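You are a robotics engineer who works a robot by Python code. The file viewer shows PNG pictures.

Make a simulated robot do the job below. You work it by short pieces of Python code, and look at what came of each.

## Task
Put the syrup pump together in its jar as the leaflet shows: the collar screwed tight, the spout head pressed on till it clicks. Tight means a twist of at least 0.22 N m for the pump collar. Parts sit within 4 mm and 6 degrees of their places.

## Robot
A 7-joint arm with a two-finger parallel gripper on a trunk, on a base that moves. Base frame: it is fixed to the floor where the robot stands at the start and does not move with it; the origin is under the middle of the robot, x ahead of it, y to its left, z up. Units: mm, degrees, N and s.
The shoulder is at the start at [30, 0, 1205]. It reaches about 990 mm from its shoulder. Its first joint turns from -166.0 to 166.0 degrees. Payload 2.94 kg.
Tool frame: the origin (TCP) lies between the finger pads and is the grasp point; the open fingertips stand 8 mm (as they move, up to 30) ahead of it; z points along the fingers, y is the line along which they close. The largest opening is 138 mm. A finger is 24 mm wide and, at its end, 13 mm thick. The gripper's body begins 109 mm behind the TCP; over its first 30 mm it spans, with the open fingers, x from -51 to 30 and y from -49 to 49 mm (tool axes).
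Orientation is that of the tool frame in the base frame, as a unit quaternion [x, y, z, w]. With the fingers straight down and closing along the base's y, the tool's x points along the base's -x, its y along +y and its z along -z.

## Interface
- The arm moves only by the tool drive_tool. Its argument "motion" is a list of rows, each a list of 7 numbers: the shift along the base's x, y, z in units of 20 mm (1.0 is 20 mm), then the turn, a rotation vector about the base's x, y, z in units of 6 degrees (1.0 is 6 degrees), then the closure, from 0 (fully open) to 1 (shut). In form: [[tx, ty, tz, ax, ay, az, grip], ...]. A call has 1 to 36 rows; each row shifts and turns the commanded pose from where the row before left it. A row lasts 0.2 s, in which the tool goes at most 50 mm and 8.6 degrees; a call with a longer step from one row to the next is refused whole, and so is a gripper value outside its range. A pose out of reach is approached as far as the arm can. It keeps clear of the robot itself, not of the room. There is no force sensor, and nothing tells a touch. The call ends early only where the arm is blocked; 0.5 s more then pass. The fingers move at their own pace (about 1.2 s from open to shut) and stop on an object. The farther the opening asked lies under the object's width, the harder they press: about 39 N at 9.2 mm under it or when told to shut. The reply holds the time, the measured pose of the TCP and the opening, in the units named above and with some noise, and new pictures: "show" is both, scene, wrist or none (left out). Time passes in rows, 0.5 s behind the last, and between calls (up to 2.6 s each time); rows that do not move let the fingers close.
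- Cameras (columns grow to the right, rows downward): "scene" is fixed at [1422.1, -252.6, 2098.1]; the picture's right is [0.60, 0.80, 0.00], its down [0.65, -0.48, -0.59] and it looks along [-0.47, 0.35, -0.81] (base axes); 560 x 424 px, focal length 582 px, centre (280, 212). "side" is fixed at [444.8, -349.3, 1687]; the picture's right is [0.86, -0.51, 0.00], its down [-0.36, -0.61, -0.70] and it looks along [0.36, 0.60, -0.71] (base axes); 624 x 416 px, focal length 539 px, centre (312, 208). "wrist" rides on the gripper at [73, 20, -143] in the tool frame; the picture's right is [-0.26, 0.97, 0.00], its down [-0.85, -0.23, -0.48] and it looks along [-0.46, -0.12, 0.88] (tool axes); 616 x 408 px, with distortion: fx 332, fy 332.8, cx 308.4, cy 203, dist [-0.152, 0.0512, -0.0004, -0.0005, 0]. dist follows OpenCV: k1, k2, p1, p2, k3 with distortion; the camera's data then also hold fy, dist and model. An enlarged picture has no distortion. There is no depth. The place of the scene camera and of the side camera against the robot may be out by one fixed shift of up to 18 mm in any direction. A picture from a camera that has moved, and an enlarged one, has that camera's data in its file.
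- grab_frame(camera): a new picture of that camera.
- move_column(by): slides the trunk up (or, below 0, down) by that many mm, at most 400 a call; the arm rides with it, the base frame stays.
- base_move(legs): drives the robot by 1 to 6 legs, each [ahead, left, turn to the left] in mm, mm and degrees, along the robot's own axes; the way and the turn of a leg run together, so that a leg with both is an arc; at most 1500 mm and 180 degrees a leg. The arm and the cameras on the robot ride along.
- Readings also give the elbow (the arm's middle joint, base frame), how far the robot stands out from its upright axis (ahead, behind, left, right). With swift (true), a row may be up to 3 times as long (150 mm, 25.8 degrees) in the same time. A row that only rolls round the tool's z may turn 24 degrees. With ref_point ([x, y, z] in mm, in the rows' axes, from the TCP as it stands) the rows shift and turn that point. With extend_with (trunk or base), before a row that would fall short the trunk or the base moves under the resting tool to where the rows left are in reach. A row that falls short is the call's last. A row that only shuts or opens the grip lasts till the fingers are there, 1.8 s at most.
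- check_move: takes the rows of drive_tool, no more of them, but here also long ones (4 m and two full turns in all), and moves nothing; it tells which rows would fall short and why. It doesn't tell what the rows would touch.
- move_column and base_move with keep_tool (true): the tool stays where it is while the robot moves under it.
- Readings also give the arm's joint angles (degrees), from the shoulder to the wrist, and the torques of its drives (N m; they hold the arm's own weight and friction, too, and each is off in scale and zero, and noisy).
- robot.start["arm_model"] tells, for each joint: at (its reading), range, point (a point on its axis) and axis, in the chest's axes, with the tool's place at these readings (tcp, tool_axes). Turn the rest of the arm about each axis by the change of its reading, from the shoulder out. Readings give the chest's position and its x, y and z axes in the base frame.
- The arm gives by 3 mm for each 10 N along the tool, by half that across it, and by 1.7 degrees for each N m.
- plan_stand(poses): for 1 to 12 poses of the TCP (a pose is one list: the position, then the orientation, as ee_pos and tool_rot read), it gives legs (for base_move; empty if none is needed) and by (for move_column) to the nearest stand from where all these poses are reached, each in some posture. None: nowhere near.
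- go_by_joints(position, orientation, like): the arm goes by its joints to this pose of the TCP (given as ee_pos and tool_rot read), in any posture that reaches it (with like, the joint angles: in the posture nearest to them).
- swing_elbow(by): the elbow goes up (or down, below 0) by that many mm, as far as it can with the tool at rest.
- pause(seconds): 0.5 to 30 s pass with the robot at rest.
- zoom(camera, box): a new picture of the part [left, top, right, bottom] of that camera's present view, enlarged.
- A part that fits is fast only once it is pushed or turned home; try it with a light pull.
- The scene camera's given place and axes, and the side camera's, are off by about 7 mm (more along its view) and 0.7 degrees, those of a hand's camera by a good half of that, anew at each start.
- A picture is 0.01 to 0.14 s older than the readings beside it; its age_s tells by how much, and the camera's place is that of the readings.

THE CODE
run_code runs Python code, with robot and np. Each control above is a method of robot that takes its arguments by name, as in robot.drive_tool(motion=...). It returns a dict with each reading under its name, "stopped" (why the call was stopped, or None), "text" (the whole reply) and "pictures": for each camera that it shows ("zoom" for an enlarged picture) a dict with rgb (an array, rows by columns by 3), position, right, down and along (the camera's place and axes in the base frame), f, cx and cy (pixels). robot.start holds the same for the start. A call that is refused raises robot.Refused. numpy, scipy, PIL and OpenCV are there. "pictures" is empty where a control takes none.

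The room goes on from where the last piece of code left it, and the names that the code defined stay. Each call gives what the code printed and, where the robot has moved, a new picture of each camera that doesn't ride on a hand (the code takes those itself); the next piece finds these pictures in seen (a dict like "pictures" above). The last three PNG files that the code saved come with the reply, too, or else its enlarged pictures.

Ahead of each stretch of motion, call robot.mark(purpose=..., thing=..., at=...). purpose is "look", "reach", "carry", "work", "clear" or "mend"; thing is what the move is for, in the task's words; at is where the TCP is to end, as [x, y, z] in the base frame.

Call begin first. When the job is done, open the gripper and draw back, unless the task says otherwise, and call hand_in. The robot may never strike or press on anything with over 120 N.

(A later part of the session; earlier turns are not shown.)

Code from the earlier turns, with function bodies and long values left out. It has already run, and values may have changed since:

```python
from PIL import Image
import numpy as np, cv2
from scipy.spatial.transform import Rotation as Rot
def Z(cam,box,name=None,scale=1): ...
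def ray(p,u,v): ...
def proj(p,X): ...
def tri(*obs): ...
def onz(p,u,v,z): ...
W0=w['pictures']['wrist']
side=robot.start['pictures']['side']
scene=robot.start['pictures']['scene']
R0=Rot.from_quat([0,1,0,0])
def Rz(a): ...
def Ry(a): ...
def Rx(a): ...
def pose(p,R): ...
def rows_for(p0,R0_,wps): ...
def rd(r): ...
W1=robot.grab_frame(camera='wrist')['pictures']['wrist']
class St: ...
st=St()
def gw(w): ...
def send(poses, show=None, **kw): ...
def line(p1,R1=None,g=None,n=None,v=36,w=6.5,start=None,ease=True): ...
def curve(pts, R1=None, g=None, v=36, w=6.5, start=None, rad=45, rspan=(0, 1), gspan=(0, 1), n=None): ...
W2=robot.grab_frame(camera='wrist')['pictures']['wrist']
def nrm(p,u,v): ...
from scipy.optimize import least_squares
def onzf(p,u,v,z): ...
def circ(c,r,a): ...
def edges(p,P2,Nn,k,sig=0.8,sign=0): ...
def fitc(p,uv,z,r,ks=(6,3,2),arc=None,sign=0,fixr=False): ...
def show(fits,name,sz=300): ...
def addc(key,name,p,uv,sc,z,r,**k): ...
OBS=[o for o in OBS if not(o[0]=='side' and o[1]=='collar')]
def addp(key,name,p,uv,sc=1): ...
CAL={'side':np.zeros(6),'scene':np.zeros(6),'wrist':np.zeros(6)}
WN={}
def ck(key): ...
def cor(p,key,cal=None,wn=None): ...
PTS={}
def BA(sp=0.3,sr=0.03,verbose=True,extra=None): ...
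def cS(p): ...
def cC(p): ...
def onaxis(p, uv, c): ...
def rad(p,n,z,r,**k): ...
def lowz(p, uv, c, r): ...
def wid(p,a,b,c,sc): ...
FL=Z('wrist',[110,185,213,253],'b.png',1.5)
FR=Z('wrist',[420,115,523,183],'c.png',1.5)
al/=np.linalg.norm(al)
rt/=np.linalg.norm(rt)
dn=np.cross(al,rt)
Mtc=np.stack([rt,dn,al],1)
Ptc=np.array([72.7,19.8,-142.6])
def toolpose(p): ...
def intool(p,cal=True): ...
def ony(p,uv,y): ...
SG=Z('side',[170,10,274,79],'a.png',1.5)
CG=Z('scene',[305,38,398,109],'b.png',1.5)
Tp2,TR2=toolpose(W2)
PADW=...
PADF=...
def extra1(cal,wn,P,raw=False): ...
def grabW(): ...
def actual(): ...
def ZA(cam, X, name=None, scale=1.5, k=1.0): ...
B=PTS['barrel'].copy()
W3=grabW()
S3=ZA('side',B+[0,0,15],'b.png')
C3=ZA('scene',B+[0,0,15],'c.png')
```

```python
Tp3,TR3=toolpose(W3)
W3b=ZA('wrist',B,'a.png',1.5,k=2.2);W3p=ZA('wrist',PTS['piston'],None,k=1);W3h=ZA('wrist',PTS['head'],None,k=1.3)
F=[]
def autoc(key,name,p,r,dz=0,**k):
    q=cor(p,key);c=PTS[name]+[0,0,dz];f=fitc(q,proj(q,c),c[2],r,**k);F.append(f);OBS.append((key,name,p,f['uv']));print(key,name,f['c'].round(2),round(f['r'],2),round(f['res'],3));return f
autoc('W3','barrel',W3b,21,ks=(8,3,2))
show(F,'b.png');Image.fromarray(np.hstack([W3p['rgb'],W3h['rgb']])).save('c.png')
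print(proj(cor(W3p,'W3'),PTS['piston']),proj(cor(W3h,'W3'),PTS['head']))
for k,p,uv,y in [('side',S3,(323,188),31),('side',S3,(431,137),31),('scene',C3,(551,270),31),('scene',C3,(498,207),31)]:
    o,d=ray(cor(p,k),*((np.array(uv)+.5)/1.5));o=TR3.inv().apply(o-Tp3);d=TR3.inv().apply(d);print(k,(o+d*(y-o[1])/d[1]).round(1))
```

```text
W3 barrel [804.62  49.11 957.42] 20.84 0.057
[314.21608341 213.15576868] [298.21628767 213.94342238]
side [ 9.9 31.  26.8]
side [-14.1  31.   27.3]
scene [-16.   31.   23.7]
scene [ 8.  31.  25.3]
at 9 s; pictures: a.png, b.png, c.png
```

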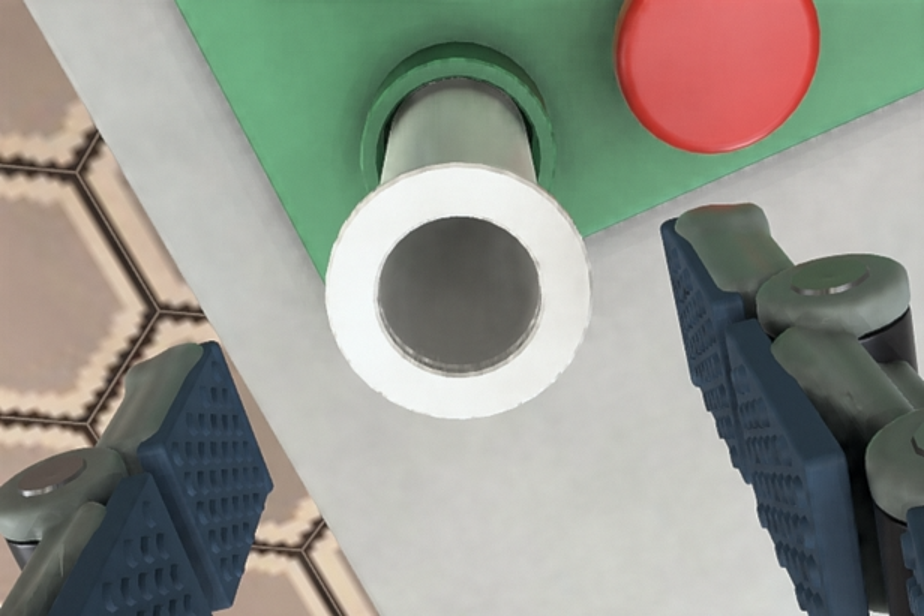

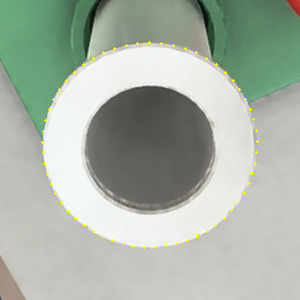

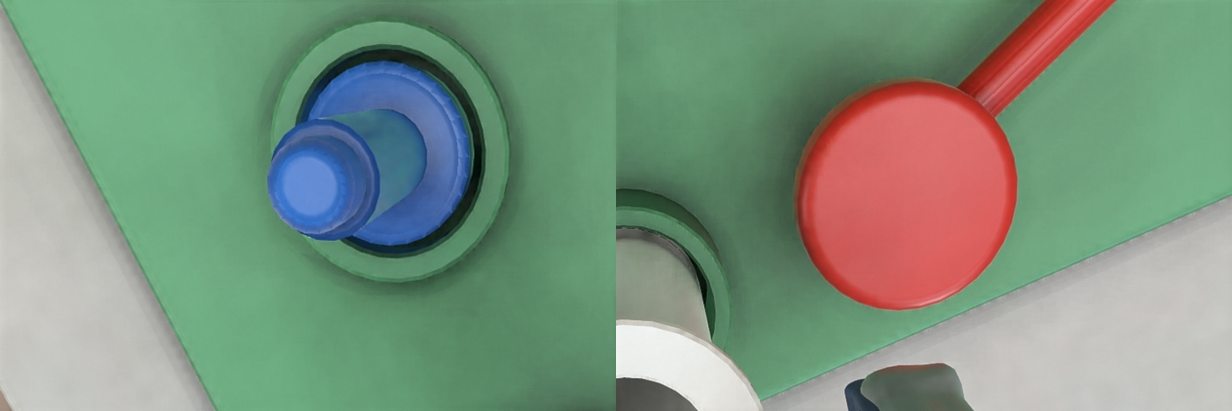

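```python
addp('W3','piston',W3p,(309,186));addp('W3','head',W3h,(909-616,198))
XP={'tip62':26.5,'padx':0.0,'tip138':7.8,'h62':31.,'h138':69.}
XPRI={'tip62':(26.5,3),'padx':(0,0.7),'tip138':(7.8,.7),'h62':(31,.4),'h138':(69,.4)}
TPOSE={'W2':(Tp2,TR2),'W3':(Tp3,TR3)}
PAD=[('wrist',None,p,(np.array(uv)+.5)/1.5,np.sign(X[0]),np.sign(X[1]),138) for p,uv,X in PADW]+[(k,'W2',p,(np.array(uv)+.5)/1.5,np.sign(X[0]),np.sign(X[1]),138) for k,p,uv,X in PADF]
PAD+=[(k,'W3',p,(np.array(uv)+.5)/1.5,sx,sy,62) for k,p,uv,sx,sy in [('side',S3,(323,188),1,1),('side',S3,(431,137),-1,1),('scene',C3,(551,270),-1,1),('scene',C3,(498,207),1,1),('wrist',W3b,(217,341),1,-1),('wrist',W3b,(273,487),-1,-1),('wrist',W3b,(660,223),1,1)]]
def padres(cal,wn,xp):
    res=[]
    for k,tk,p,uv,sx,sy,w_ in PAD:
        X=np.array([xp['padx']+11.9*sx,xp['h%d'%w_]*sy,xp['tip%d'%w_]])
        if k=='wrist':q=cor(intool(p,False),'wrist',cal,wn)
        else:
            q=cor(p,k,cal,wn);X=TPOSE[tk][0]+TPOSE[tk][1].apply(X)+(wn[tk][:3] if tk in wn else 0)
        d=(X-q['position'])@q['along'];res.append((proj(q,X)-uv)*d/q['f'])
    return np.array(res)
def BA(sp=0.3,sr=0.03,verbose=True):
    names=sorted({o[1] for o in OBS});wk=sorted({o[0] for o in OBS if ck(o[0])=='wrist'});xk=list(XP)
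    X0=[PTS[n] if n in PTS else tri(*[(cor(o[2],o[0]),*o[3]) for o in OBS if o[1]==n])[0] for n in names]
    x0=np.r_[CAL['side'],CAL['scene'],CAL['wrist'],np.zeros(6*len(wk)),np.ravel(X0),[XP[k] for k in xk]]
    def un(x):return {'side':x[:6],'scene':x[6:12],'wrist':x[12:18]},{k:x[18+6*i:24+6*i] for i,k in enumerate(wk)},dict(zip(names,x[18+6*len(wk):-len(xk)].reshape(-1,3))),dict(zip(xk,x[-len(xk):]))
    def fun(x,raw=False):
        cal,wn,P,xp=un(x);res=[]
        for k,n,p,uv in OBS:
            q=cor(p,k,cal,wn);d=(P[n]-q['position'])@q['along'];e=(proj(q,P[n])-uv)*d/q['f']
            res.append(e if raw else e/np.hypot(0.12,0.6*d/q['f']))
        if raw:return res
        s=np.array([9,9,11,.5,.5,.5]);sw=np.array([2.5,2.5,3,.3,.3,.3])
        res+=[cal['side']/s,cal['scene']/s,cal['wrist']/sw]+[wn[k]/np.array([sp]*3+[sr]*3) for k in wk]
        res+=[padres(cal,wn,xp).ravel()/0.4,[(xp[k]-XPRI[k][0])/XPRI[k][1] for k in xk]]
        return np.concatenate(res)
    f=least_squares(fun,x0,loss='soft_l1',f_scale=2.0);cal,wn,P,xp=un(f.x);CAL.update(cal);WN.update(wn);PTS.update(P);XP.update(xp)
    C=np.sqrt(np.diag(np.linalg.inv(f.jac.T@f.jac)));sc,_,sP,_=un(C)
    if verbose:
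        print('cost',round(f.cost,1),'n',len(OBS),{k:round(v,2) for k,v in xp.items()})
        for k in cal:print(k,cal[k].round(2),'+-',sc[k].round(2))
        for k in wn:print(k,wn[k].round(2))
        for n in names:print(n,P[n].round(1),'+-',sP[n].round(1),[(o[0],round(float(np.linalg.norm(e)),1)) for o,e in zip(OBS,fun(f.x,True)) if o[1]==n])
        print('pad',np.linalg.norm(padres(cal,wn,xp),axis=1).round(1))
BA()
```

```text
cost 30.4 n 39 {'tip62': np.float64(28.02), 'padx': np.float64(0.34), 'tip138': np.float64(7.46), 'h62': np.float64(31.64), 'h138': np.float64(69.79)}
side [  2.75 -10.47   0.21   0.15  -0.18  -0.03] +- [2.36 2.48 1.17 0.15 0.14 0.07]
scene [-7.69 -1.57 -6.1   0.07  0.02 -0.26] +- [2.94 3.28 1.52 0.14 0.13 0.06]
wrist [0.34 4.45 0.41 0.23 0.08 0.16] +- [0.28 0.7  0.73 0.07 0.06 0.06]
W0 [-0.03  0.04  0.12  0.   -0.01  0.01]
W1 [ 0.09  0.06 -0.11  0.01 -0.01  0.  ]
W2 [-0.2  -0.1  -0.08 -0.01  0.03 -0.02]
W3 [ 0.13  0.01  0.06 -0.   -0.02 -0.  ]
barrel [804.6  48.9 956.9] +- [0.8 0.3 1. ] [('side', 0.1), ('scene', 0.2), ('W0', 0.1), ('W1', 0.2), ('W2', 0.2), ('W3', 0.1)]
collar [685.5  79.4 869.5] +- [0.8 0.4 1. ] [('scene', 0.2), ('W0', 0.3), ('W1', 0.2), ('W2', 0.3), ('side', 0.3)]
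head [793.4 105.  886.8] +- [0.8 0.4 1. ] [('side', 0.3), ('scene', 0.3), ('W0', 0.6), ('W1', 0.4), ('W2', 0.2), ('W3', 0.1)]
lbase [902.7 225.3 841.1] +- [1.  0.5 1.2] [('side', 0.6), ('scene', 0.8), ('W0', 0.3), ('W1', 0.1), ('W2', 0.3)]
neck [ 634.   375.8 1004.6] +- [0.8 0.5 0.9] [('side', 0.1), ('scene', 0.2), ('W1', 0.1)]
peg [672.9  28.2 880.2] +- [0.8 0.4 1.1] [('side', 0.4), ('scene', 0.1), ('W0', 0.4), ('W1', 0.5)]
piston [740.2  38.6 950.3] +- [0.8 0.3 1. ] [('side', 0.1), ('scene', 0.2), ('W0', 0.2), ('W1', 0.0), ('W3', 0.1)]
spring [710.4 130.  900.8] +- [0.8 0.4 1. ] [('side', 0.5), ('scene', 0.2), ('W0', 0.3), ('W1', 0.3), ('W2', 0.1)]
pad [0.  0.3 0.1 0.5 0.5 0.8 0.1 0.4 0.3 0.4 0.6 0.1 0.1 0.2 0.2]
at 9 s; pictures: none, as the robot has not moved
```

```python
B=PTS['barrel'].copy()
robot.mark(purpose='reach',thing='pump barrel',at=[805,49,979])
tg=np.array([B[0]+1.4,B[1]+0.3,978.5])
ps=line(tg,n=3);ps+=[(tg,R0,gw(36))]
r=send(ps);actual()
S4=ZA('side',B,'b.png');W4=ZA('wrist',B,'a.png',1.5,k=2.2);C4=ZA('scene',B-[0,0,30],'c.png')
```

```text
t 10.5 pos [805.1, 49.1, 978.3] rot [0.001, 1.0, 0.001, 0.001] w 41.4 stopped None
  j [0.6, 56.0, -11.7, 61.8, 11.0, 63.2, -12.4] tq [1.02, -22.4, -0.31, -6.34, -0.01, -0.18, 0.21]
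  cmd [806.   49.2 978.5] err [-0.9 -0.1 -0.2] [ 0.11 -0.11 -0.11]
  true [803.98  49.26 977.62] true-cmd [-1.99  0.05 -0.88] rot err [ 0.1   0.04 -0.06]
at 11 s; pictures: scene, side, b.png, a.png, c.png
```

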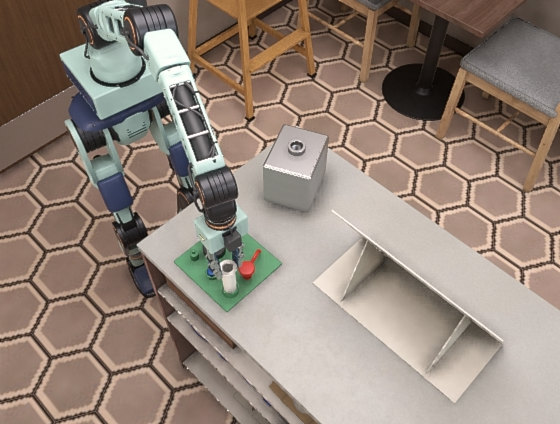

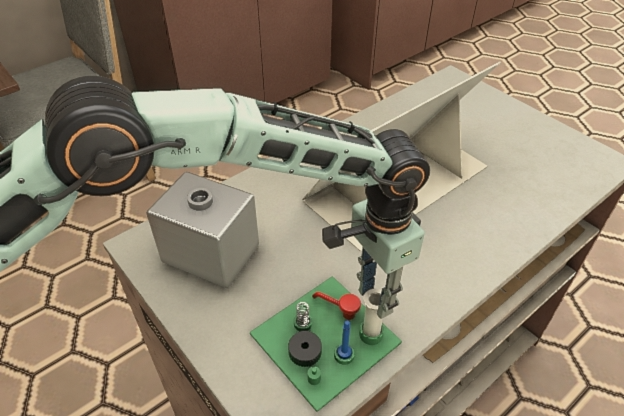

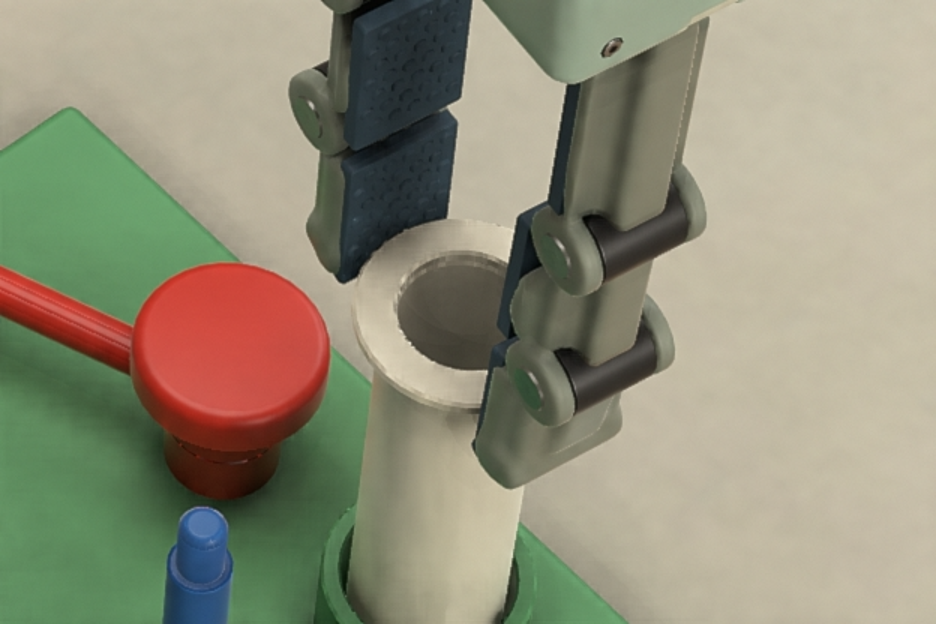

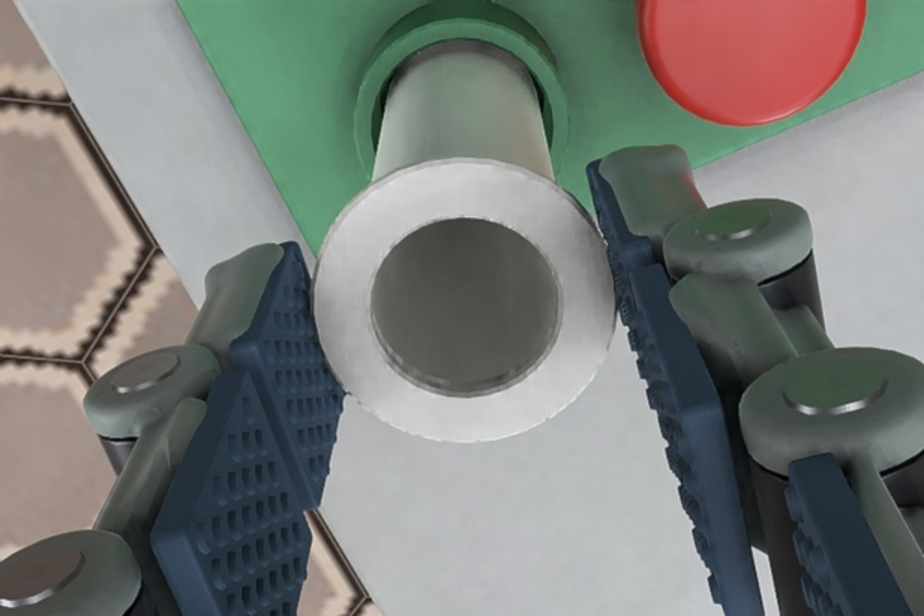

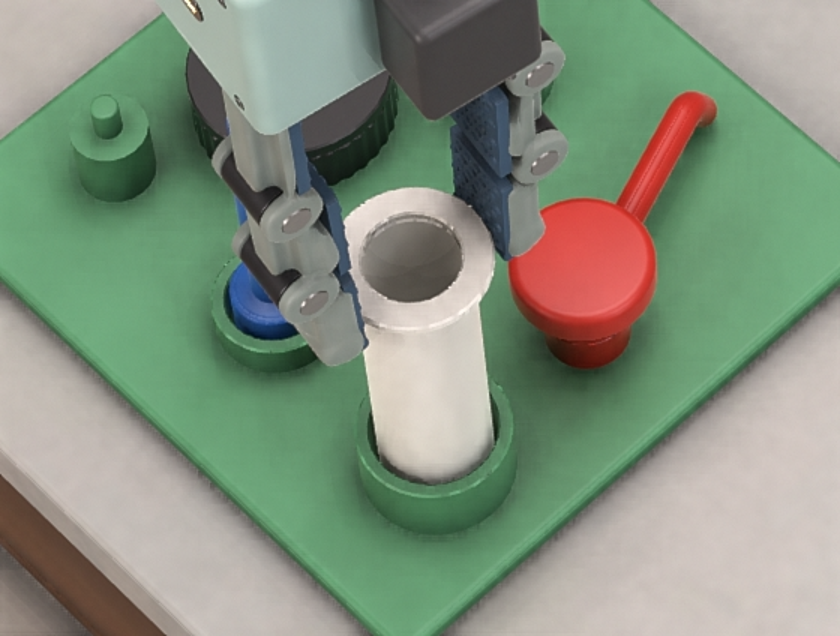

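```python
F=[];autoc('W4','barrel',W4,21,ks=(8,3,2));OBS.pop()
Nk=PTS['neck'].copy()
robot.mark(purpose='carry',thing='pump barrel',at=[634,376,1036])
r=send(curve([[st.p[0],st.p[1],1090],[735,190,1165],[Nk[0]+1,Nk[1],1160],[Nk[0]+1,Nk[1],1148]],rad=55,v=32))
Tp,TR=actual()
S5=ZA('side',Nk+[0,0,25],'b.png');W5=ZA('wrist',Nk+[0,0,60],'a.png',1.5,k=2.2);C5=ZA('scene',Nk+[0,0,50],'c.png')
```

```text
W4 barrel [804.09  49.41 956.87] 21.02 0.055
t 15.2 pos [632.7, 375.8, 1148.7] rot [0.001, 1.0, 0.001, 0.0] w 41.4 stopped None
  j [-35.2, 26.7, -9.4, 84.2, 4.6, 69.5, 25.0] tq [1.38, -17.54, 0.27, -7.27, 0.13, -0.29, 0.14]
  cmd [ 635.   375.8 1148. ] err [-2.3  0.   0.7] [ 0.11  0.   -0.11]
  true [ 632.91  376.06 1147.72] true-cmd [-2.14  0.26 -0.28] rot err [ 0.17  0.1  -0.13]
at 15 s; pictures: scene, side, b.png, a.png, c.png
```

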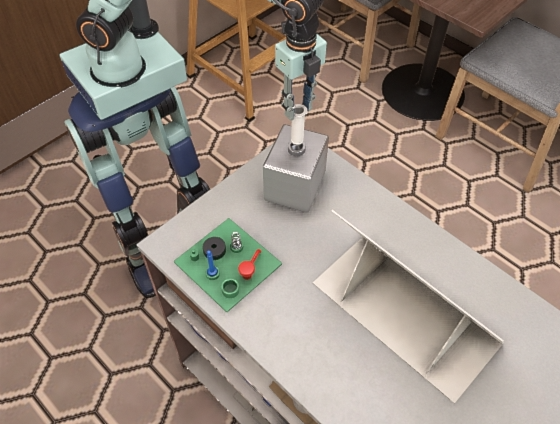

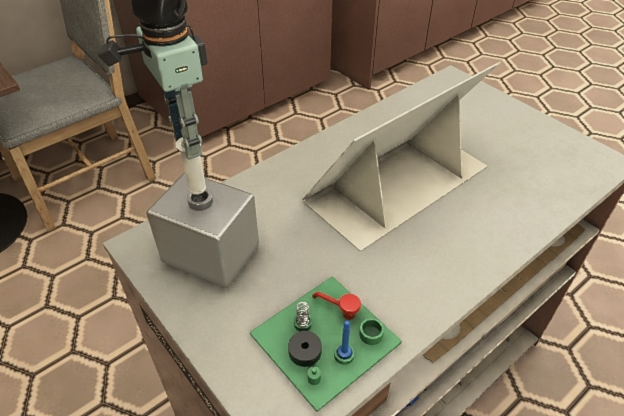

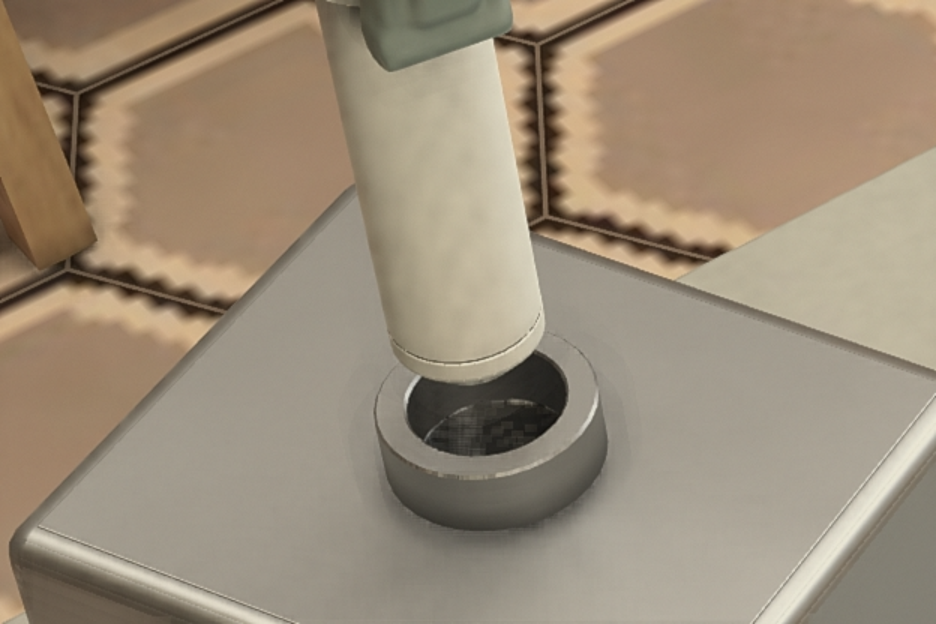

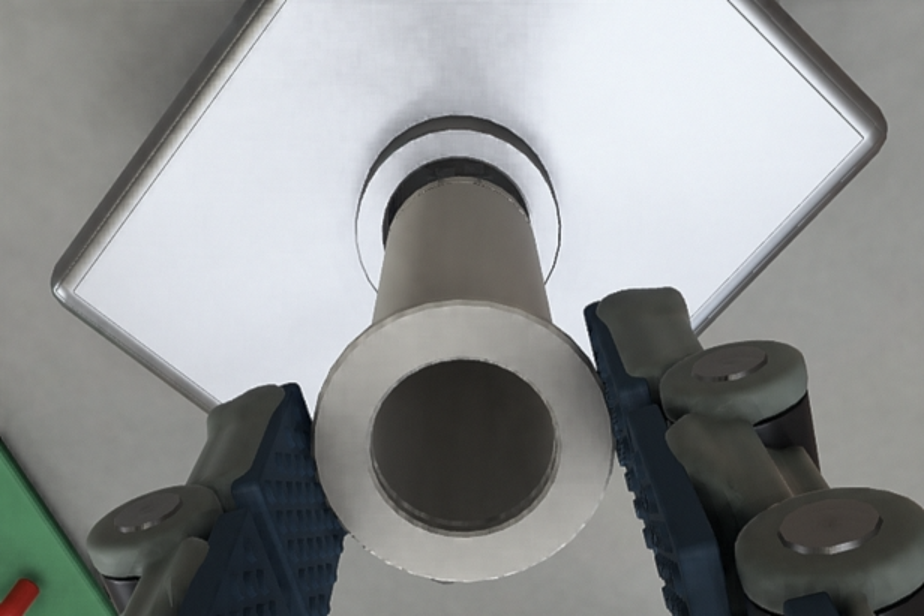

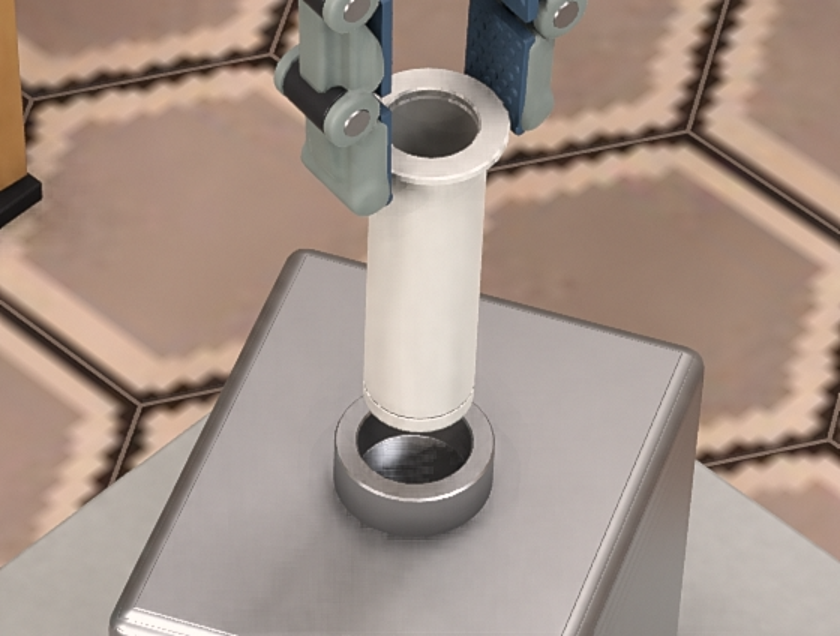

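```python
def sil(p,c,r,z0,z1,k=6,n=25,sides=(-1,1)):
    # lateral offset of an upright cylinder's axis from c, as seen by p
    d=np.array(c[:2])-p['position'][:2];D=np.linalg.norm(d);d/=D;nrm_=np.array([-d[1],d[0]]);out={}
    for s in sides:
        P3=np.array([[*(np.array(c[:2])+s*r*nrm_*np.sqrt(1-(r/D)**2)-d*r*r/D),z] for z in np.linspace(z0,z1,n)])
        P2=proj(p,P3);T=P2[-1]-P2[0];T/=np.linalg.norm(T);Nn=np.tile([T[1],-T[0]],(n,1))
        E,ok=edges(p,P2,Nn,k);off=[]
        for e in E[ok]:
            o,dd=ray(p,*e);h=dd[:2]/np.linalg.norm(dd[:2]);off.append(-(np.array(c[:2])-o[:2])@np.array([-h[1],h[0]]))
        out[s]=(np.median(off),np.std(off))
    if len(sides)==2:return nrm_,(out[1][0]+out[-1][0])/2,(out[1][0]-out[-1][0])/2,(round(out[1][1],2),round(out[-1][1],2))
    s=sides[0];return nrm_,out[s][0]-s*r,r,round(out[s][1],2)
def axisfit(obs,c):
    A=np.array([o[0] for o in obs]);b=np.array([o[1] for o in obs]);x=np.linalg.lstsq(A,b,rcond=None)[0]
    print([(round(o[1],2),round(o[2],2),o[3]) for o in obs],'-> offset',x.round(2),'res',(A@x-b).round(2));return np.array(c[:2])+x
W5n=ZA('wrist',Nk,'a.png',1.5,k=1)
F=[];autoc('W5','neck',W5n,16.8,ks=(8,3,2),arc=(110,250));autoc('W5','neck',W5n,22.5,ks=(8,3,2),arc=(70,290));OBS.pop(-2)
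f=fitc(cor(W5,'W5'),proj(cor(W5,'W5'),Tp-[0,0,20.7]),Tp[2]-20.7,21,ks=(8,3,2));F.append(f);print('flange',f['c'],f['r']);show(F,'b.png')
axisfit([sil(cS(S5),Nk,15.5,1030,1055,k=8),sil(cC(C5),Nk,15.5,1030,1055,k=8),sil(cor(W5n,'W5'),Nk,15.5,1030,1055,k=12)],Nk)
axisfit([sil(cS(S5),Nk,15.5,1070,1090,k=8),sil(cC(C5),Nk,15.5,1070,1090,k=8),sil(cor(W5n,'W5'),Nk,15.5,1060,1075,k=12)],Nk)
```

```text
W5 neck [ 633.82  375.05 1004.57] 16.79 0.032
W5 neck [ 633.83  375.05 1004.57] 22.26 0.032
flange [ 632.96828241  376.21380115 1127.01533906] 21.01079709361082
[(np.float64(0.55), np.float64(15.46), (np.float64(0.03), np.float64(0.06))), (np.float64(-0.42), np.float64(15.5), (np.float64(0.09), np.float64(0.09))), (np.float64(-0.03), np.float64(15.76), (np.float64(0.31), np.float64(0.09)))] -> offset [-0.33  0.37] res [-0.13  0.34  0.3 ]
[(np.float64(0.39), np.float64(15.46), (np.float64(0.04), np.float64(0.04))), (np.float64(-0.61), np.float64(15.5), (np.float64(0.08), np.float64(0.08))), (np.float64(0.02), np.float64(15.75), (np.float64(0.02), np.float64(0.07)))] -> offset [-0.14  0.41] res [-0.15  0.38  0.34]
at 15 s; pictures: a.png, b.png
```

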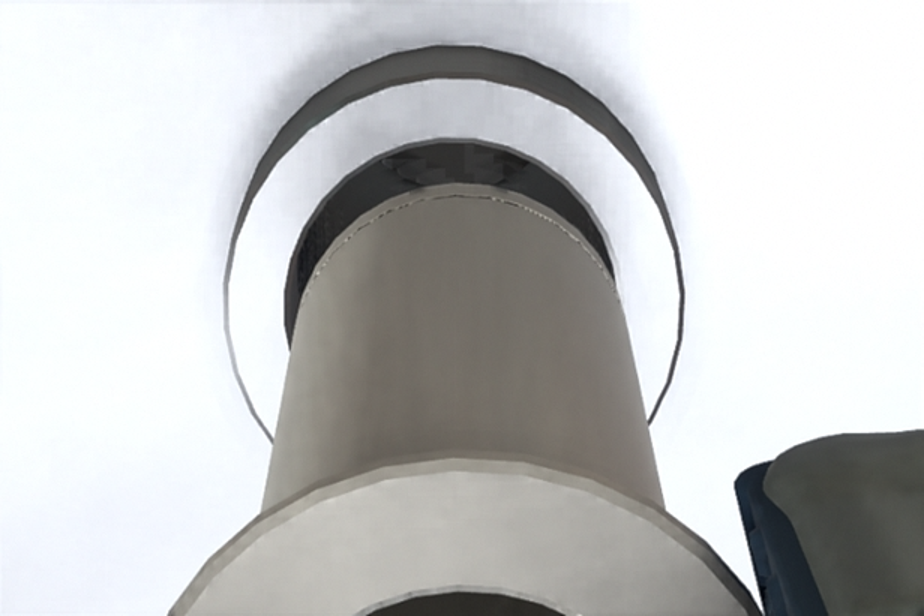

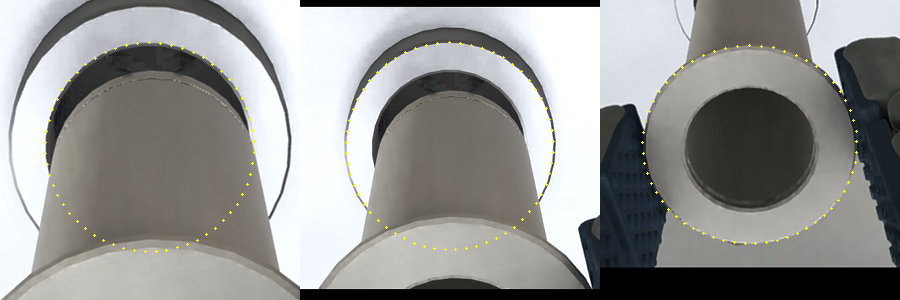

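```python
robot.mark(purpose='carry',thing='pump barrel',at=[634,375,1036])
xy=st.p[:2]+[0.7,-0.9]
ps=[(np.r_[xy,z],R0,st.g) for z in (1144,1138,1131,1122,1109,1093,1076,1060,1048,1040,1036.3)]
r=send(ps);Tp,TR=actual()
S6=ZA('side',Nk+[0,0,15],'b.png');W6=ZA('wrist',Nk,'a.png',1.5,k=2.2)
```

```text
t 17.8 pos [634.0, 374.9, 1037.6] rot [0.001, 1.0, 0.001, -0.001] w 41.4 stopped None
  j [-34.0, 33.7, -8.1, 92.5, 6.0, 54.1, 23.6] tq [3.1, -17.48, -1.46, -5.9, -0.66, -0.12, 0.23]
  cmd [ 635.7  374.9 1036.3] err [-1.7  0.   1.3] [ 0.11  0.11 -0.11]
  true [ 634.71  373.93 1035.83] true-cmd [-1.03 -0.97 -0.47] rot err [ 0.31  0.13 -0.19]
at 18 s; pictures: scene, side, b.png, a.png
```

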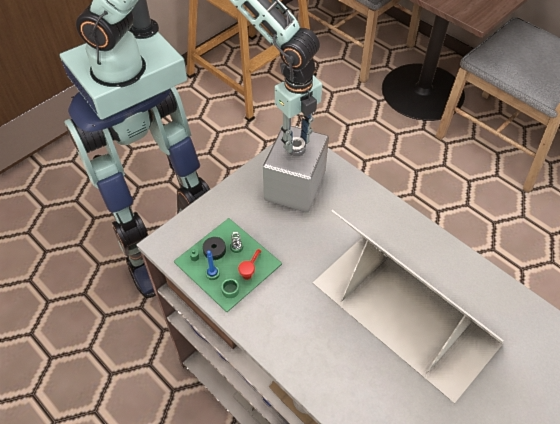

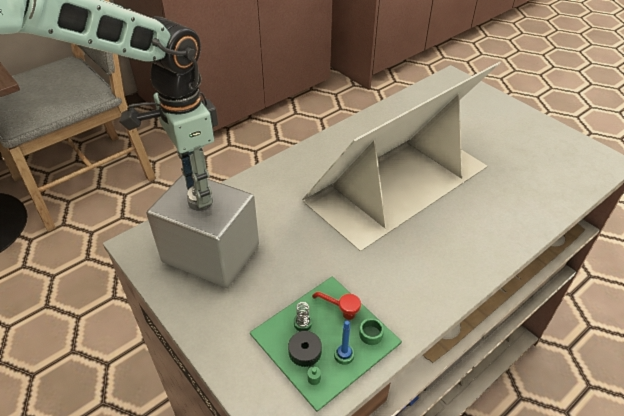

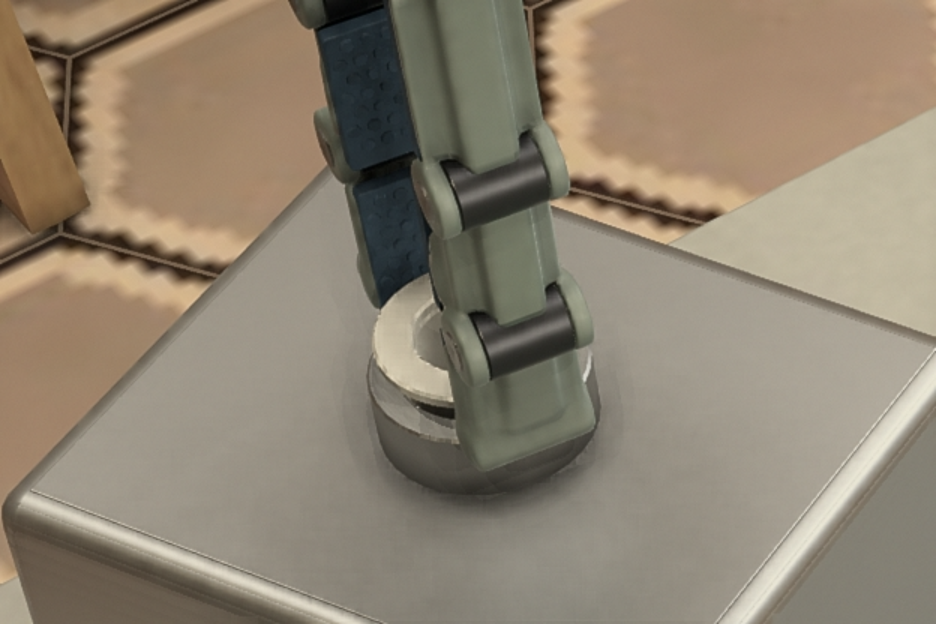

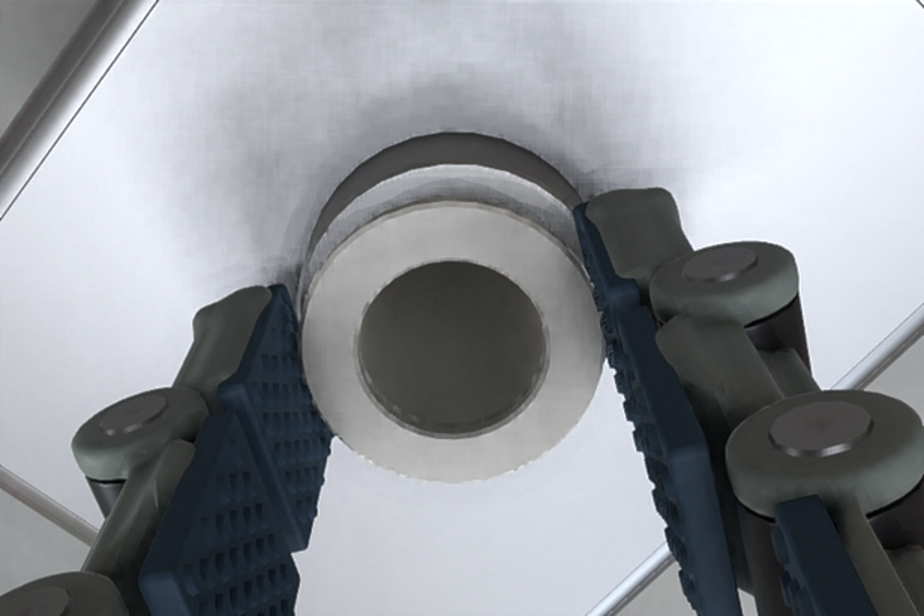

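```python
robot.mark(purpose='clear',thing='pump barrel',at=[634,375,1036])
r=send([(st.p,R0,gw(48))])
S6=ZA('side',Nk+[0,0,15],'a.png');W6=ZA('wrist',Nk,None,1.5,k=1.3)
F=[];q=cor(W6,'W6');f=fitc(q,proj(q,Nk+[0,0,2]),Nk[2]+2,12.8,ks=(10,4,2));F.append(f);print(f['c'],f['r'])
f=fitc(q,proj(q,Nk+[0,0,2]),Nk[2]+2,21,ks=(10,4,2));F.append(f);print(f['c'],f['r']);show(F,'b.png')
```

```text
t 18.5 pos [635.6, 371.7, 1037.0] rot [0.002, 1.0, 0.0, 0.002] w 48.3 stopped None
  j [-34.3, 33.5, -8.4, 92.9, 5.6, 53.7, 23.9] tq [0.75, -18.09, -0.35, -6.74, -0.06, -0.08, 0.25]
  cmd [ 635.7  374.9 1036.3] err [-0.1 -3.2  0.7] [ 0.   -0.23 -0.23]
[ 634.34085226  374.89413229 1006.56861472] 12.934200687314416
[ 634.33363499  374.89622279 1006.56861472] 21.095576680049568
at 18 s; pictures: scene, side, a.png, b.png
```

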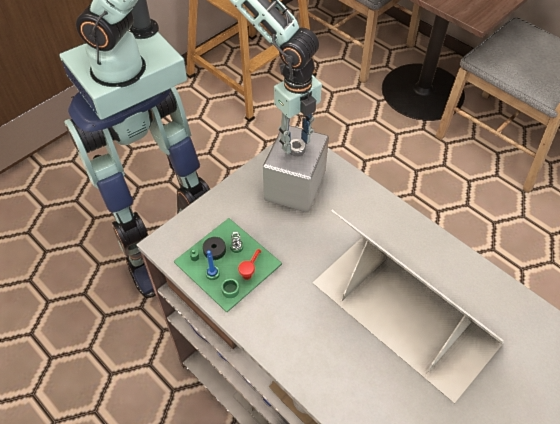

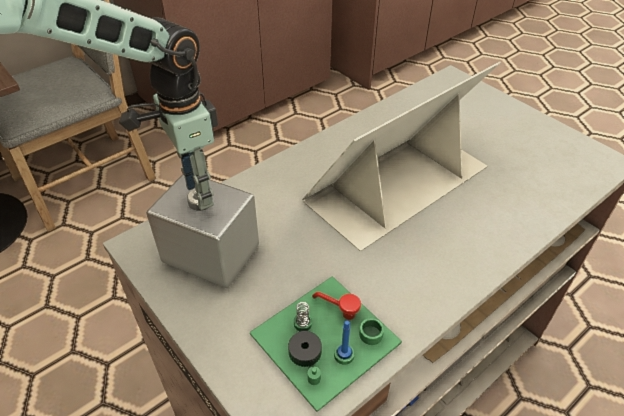

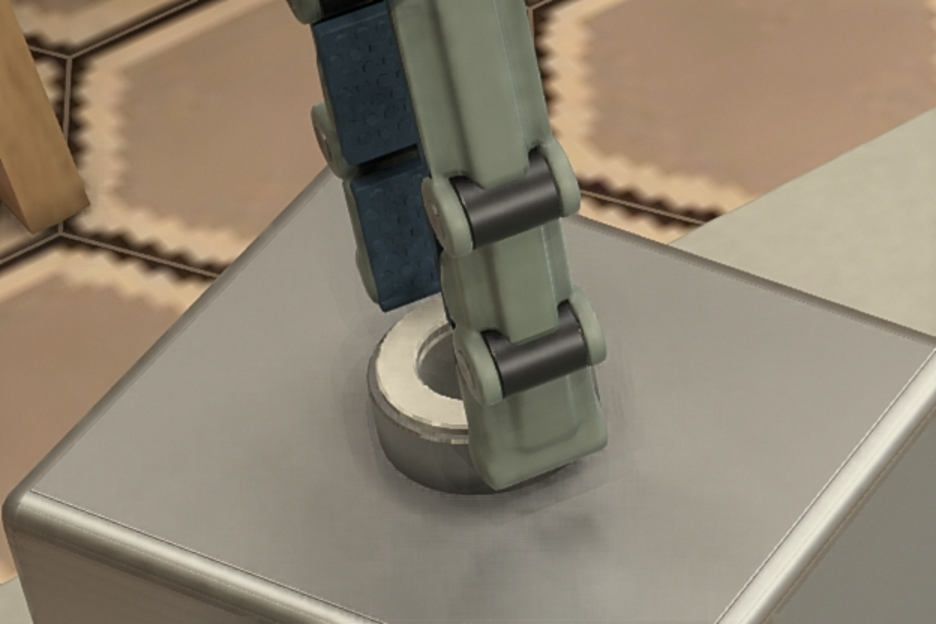

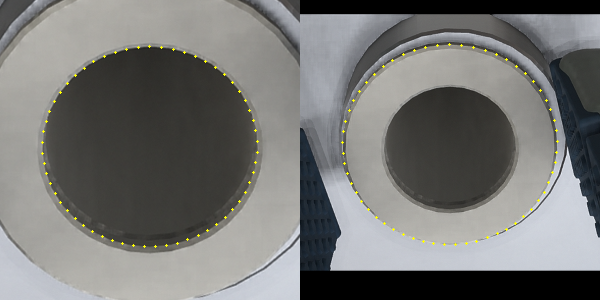

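```python
actual();BORE=np.array([634.3,374.9,1006.6])
Sp=PTS['spring'].copy()
robot.mark(purpose='reach',thing='spring',at=[710,130,917])
r=send(curve([[st.p[0],st.p[1],1075],[700,190,1045],[Sp[0]+1.7,Sp[1],985],[Sp[0]+1.7,Sp[1],917.5]],rad=50,v=34))
Tp,TR=actual()
S7=ZA('side',Sp,'b.png');W7=ZA('wrist',Sp,'a.png',1.5,k=2)
```

```text
true [ 634.54  373.02 1035.15] true-cmd [-1.21 -1.88 -1.15] rot err [ 0.01 -0.28 -0.17]
t 21.9 pos [711.8, 130.2, 917.9] rot [0.001, 1.0, 0.003, 0.001] w 48.3 stopped None
  j [-7.2, 47.2, -9.3, 91.1, 10.3, 42.4, -6.9] tq [0.91, -20.3, -0.47, -5.44, 0.06, -0.33, 0.13]
  cmd [712.1 130.  917.5] err [-0.3  0.2  0.4] [ 0.34 -0.11 -0.11]
  true [712.71 130.01 917.01] true-cmd [ 0.58 -0.02 -0.49] rot err [ 0.16 -0.05 -0.06]
at 22 s; pictures: scene, side, b.png, a.png
```

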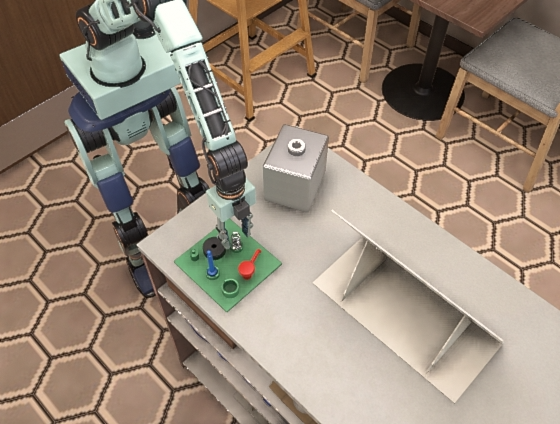

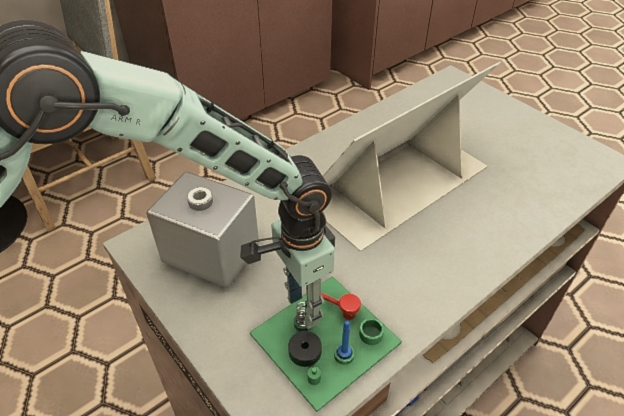

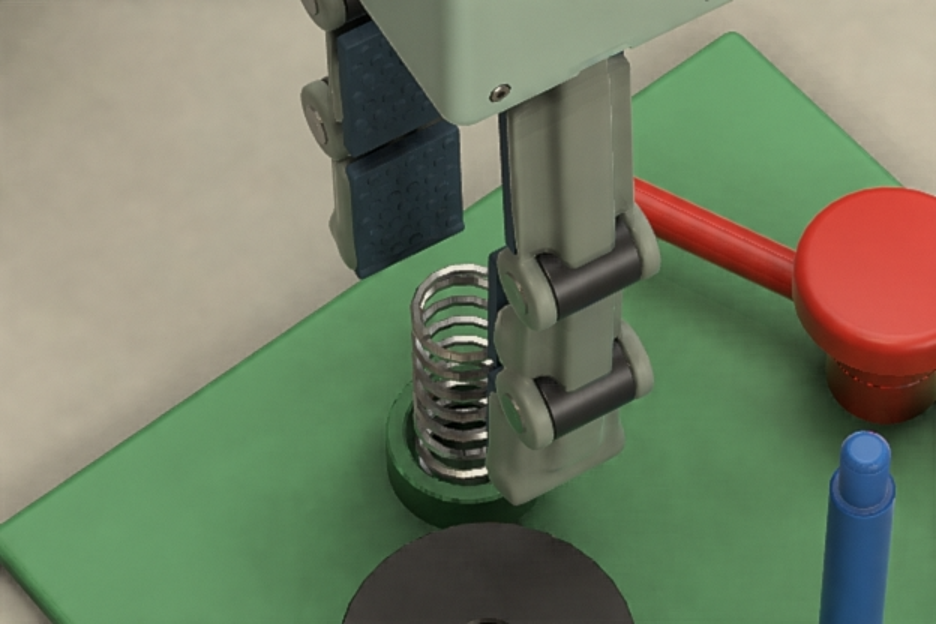

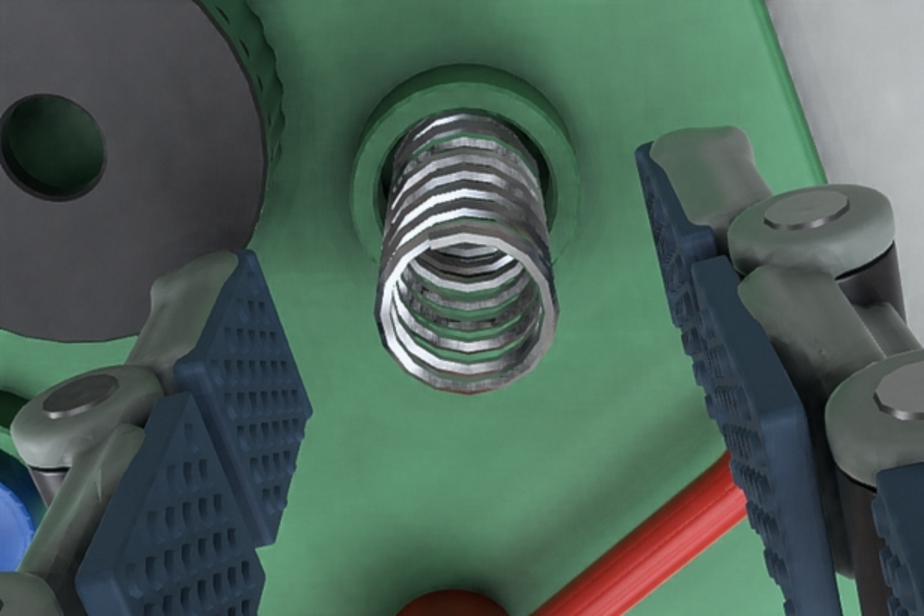

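```python
W7c=ZA('wrist',PTS['collar'],None,k=1.8);F=[];autoc('W7','collar',W7c,7.4,ks=(8,3,2));autoc('W7','spring',W7,11.1,ks=(5,3,2),arc=(-100,100));OBS.pop()
robot.mark(purpose='reach',thing='spring',at=[710,130,917])
r=send([(st.p+[-1.8,0,0],R0,gw(40)),(st.p+[-1.8,0,0],R0,gw(18))])
assert 19<r['width']<24,r['width']
robot.mark(purpose='carry',thing='spring',at=[634,375,1038])
r=send(curve([[st.p[0],st.p[1],1000],[690,215,1100],[635.8,375.3,1100],[635.8,375.3,1086]],rad=55,v=32))
Tp,TR=actual()
S8=ZA('side',Nk+[0,0,25],'b.png');W8=ZA('wrist',Nk+[0,0,30],'a.png',1.5,k=1.5);C8=ZA('scene',Nk+[0,0,30],'c.png')
```

```text
W7 collar [685.49  79.35 869.5 ] 7.5 0.01
W7 spring [710.68 130.24 900.75] 10.7 0.105
t 22.5 pos [711.8, 129.7, 917.5] rot [0.001, 1.0, 0.003, 0.001] w 22.4 stopped None
  j [-7.2, 47.0, -9.3, 91.5, 10.3, 42.2, -7.0] tq [1.22, -19.8, -0.41, -6.2, 0.08, -0.11, 0.26]
  cmd [710.3 130.  917.5] err [ 1.5 -0.3  0. ] [ 0.34 -0.11 -0.11]
t 26.2 pos [635.7, 374.7, 1085.4] rot [0.001, 1.0, 0.002, 0.001] w 22.4 stopped None
  j [-34.8, 30.2, -9.1, 89.6, 5.3, 60.4, 24.1] tq [1.65, -18.24, 0.22, -6.8, 0.16, -0.37, 0.16]
  cmd [ 635.8  375.3 1086. ] err [-0.1 -0.6 -0.6] [ 0.23 -0.11 -0.11]
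  true [ 635.53  376.13 1083.87] true-cmd [-0.27  0.83 -2.13] rot err [ 0.19 -0.03 -0.1 ]
at 26 s; pictures: scene, side, b.png, a.png, c.png
```

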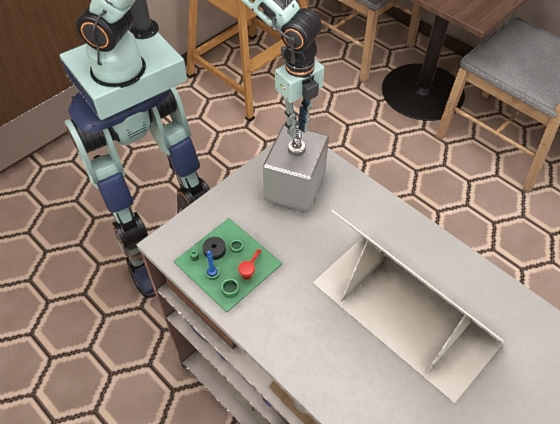

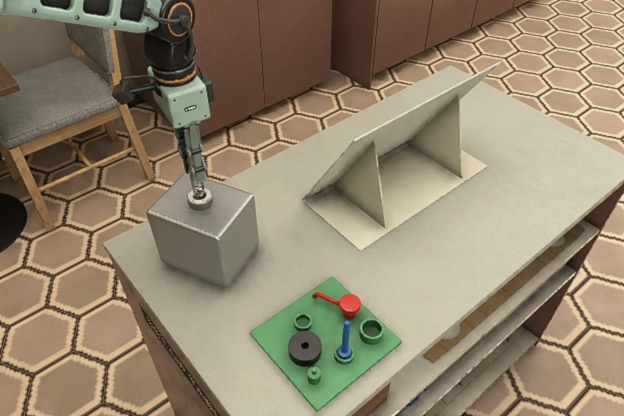

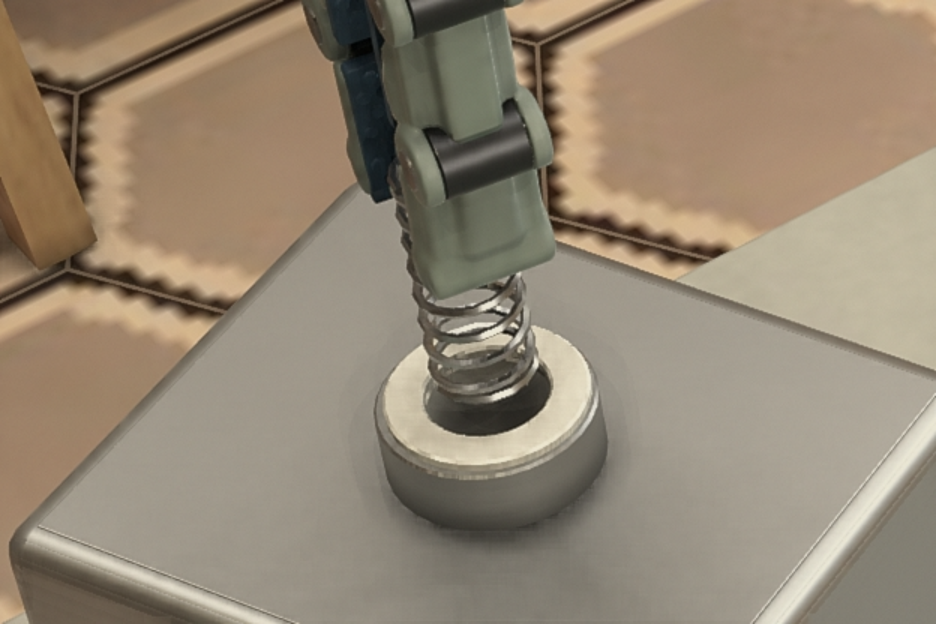

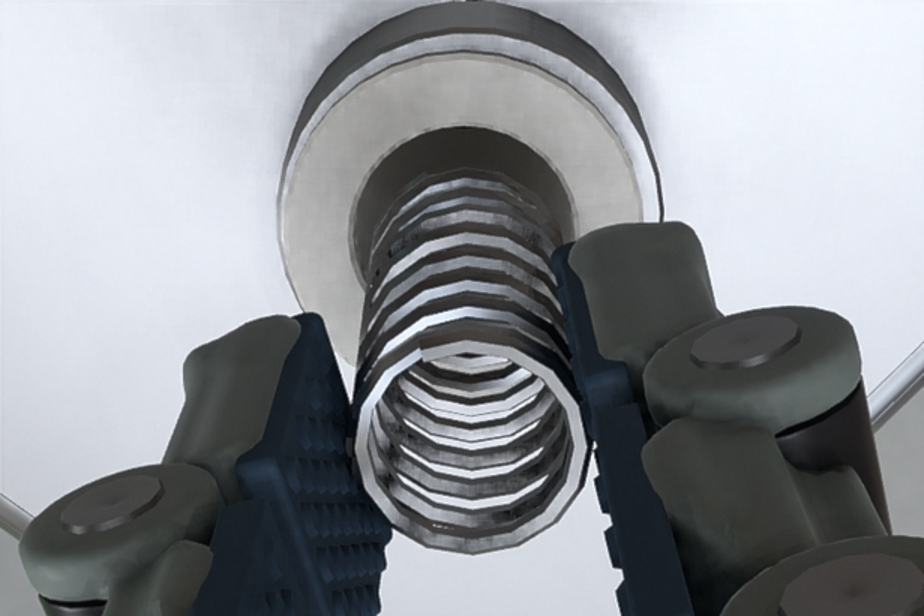

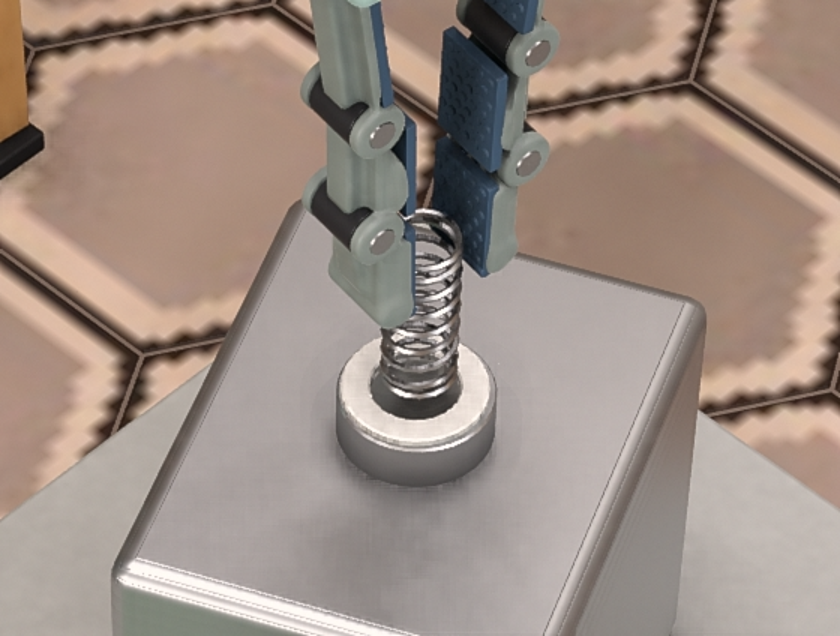

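```python
F=[]
def bore(q,**k):
    f=fitc(q,proj(q,BORE),BORE[2],12.9,**k);F.append(f);print('bore',f['c'].round(2),round(f['r'],2));return f['c']
bS=bore(cS(S8),ks=(4,2),arc=(80,280));bC=bore(cC(C8),ks=(4,2),arc=(80,280));bW=bore(cor(W8,'W8'),ks=(8,3,2),arc=(85,275))
def overlay(q,cs,name=None,sc=2):
    im=cv2.resize(q['rgb'],None,fx=sc,fy=sc,interpolation=cv2.INTER_CUBIC)
    for c,r_,col in cs:
        for u in proj(q,circ(c,r_,np.linspace(0,6.2832,48,endpoint=False)))*sc-.5:cv2.circle(im,(int(round(u[0])),int(round(u[1]))),1,col,-1)
    if name:Image.fromarray(im).save(name)
    return im
def crop(im,q,X,sc=2,h=260,w=260):
    u,v=(proj(q,X)*sc).astype(int);im=np.pad(im,((h,h),(w,w),(0,0)));return im[v:v+2*h,u:u+2*w]
sx=np.array([Tp[0]-0.4,Tp[1]])
cs=[(np.r_[sx,1015],11.15,(255,0,0)),(np.r_[sx,Tp[2]-16.2],11.15,(255,0,0)),(BORE,12.9,(0,255,0))]
Image.fromarray(np.hstack([crop(overlay(q,cs,sc=s),q,BORE+[0,0,15],sc=s) for q,s in ((cS(S8),3),(cC(C8),3),(cor(W8,'W8'),1.5))])).save('a.png')
axisfit([sil(cS(S8),bS,11.1,1018,1034,k=5),sil(cC(C8),bC,11.1,1018,1034,k=5),sil(cor(W8,'W8'),bW,11.1,1022,1045,k=12)],BORE)
```

```text
bore [ 634.78  376.31 1006.6 ] 13.05
bore [ 633.39  375.61 1006.6 ] 13.05
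bore [ 634.66  375.86 1006.6 ] 12.95
[(np.float64(-0.11), np.float64(10.32), (np.float64(0.23), np.float64(0.65))), (np.float64(-0.73), np.float64(10.89), (np.float64(0.85), np.float64(0.16))), (np.float64(-0.35), np.float64(10.21), (np.float64(0.29), np.float64(0.76)))] -> offset [0.33 0.03] res [-0.2   0.51  0.46]
at 26 s; pictures: a.png
```

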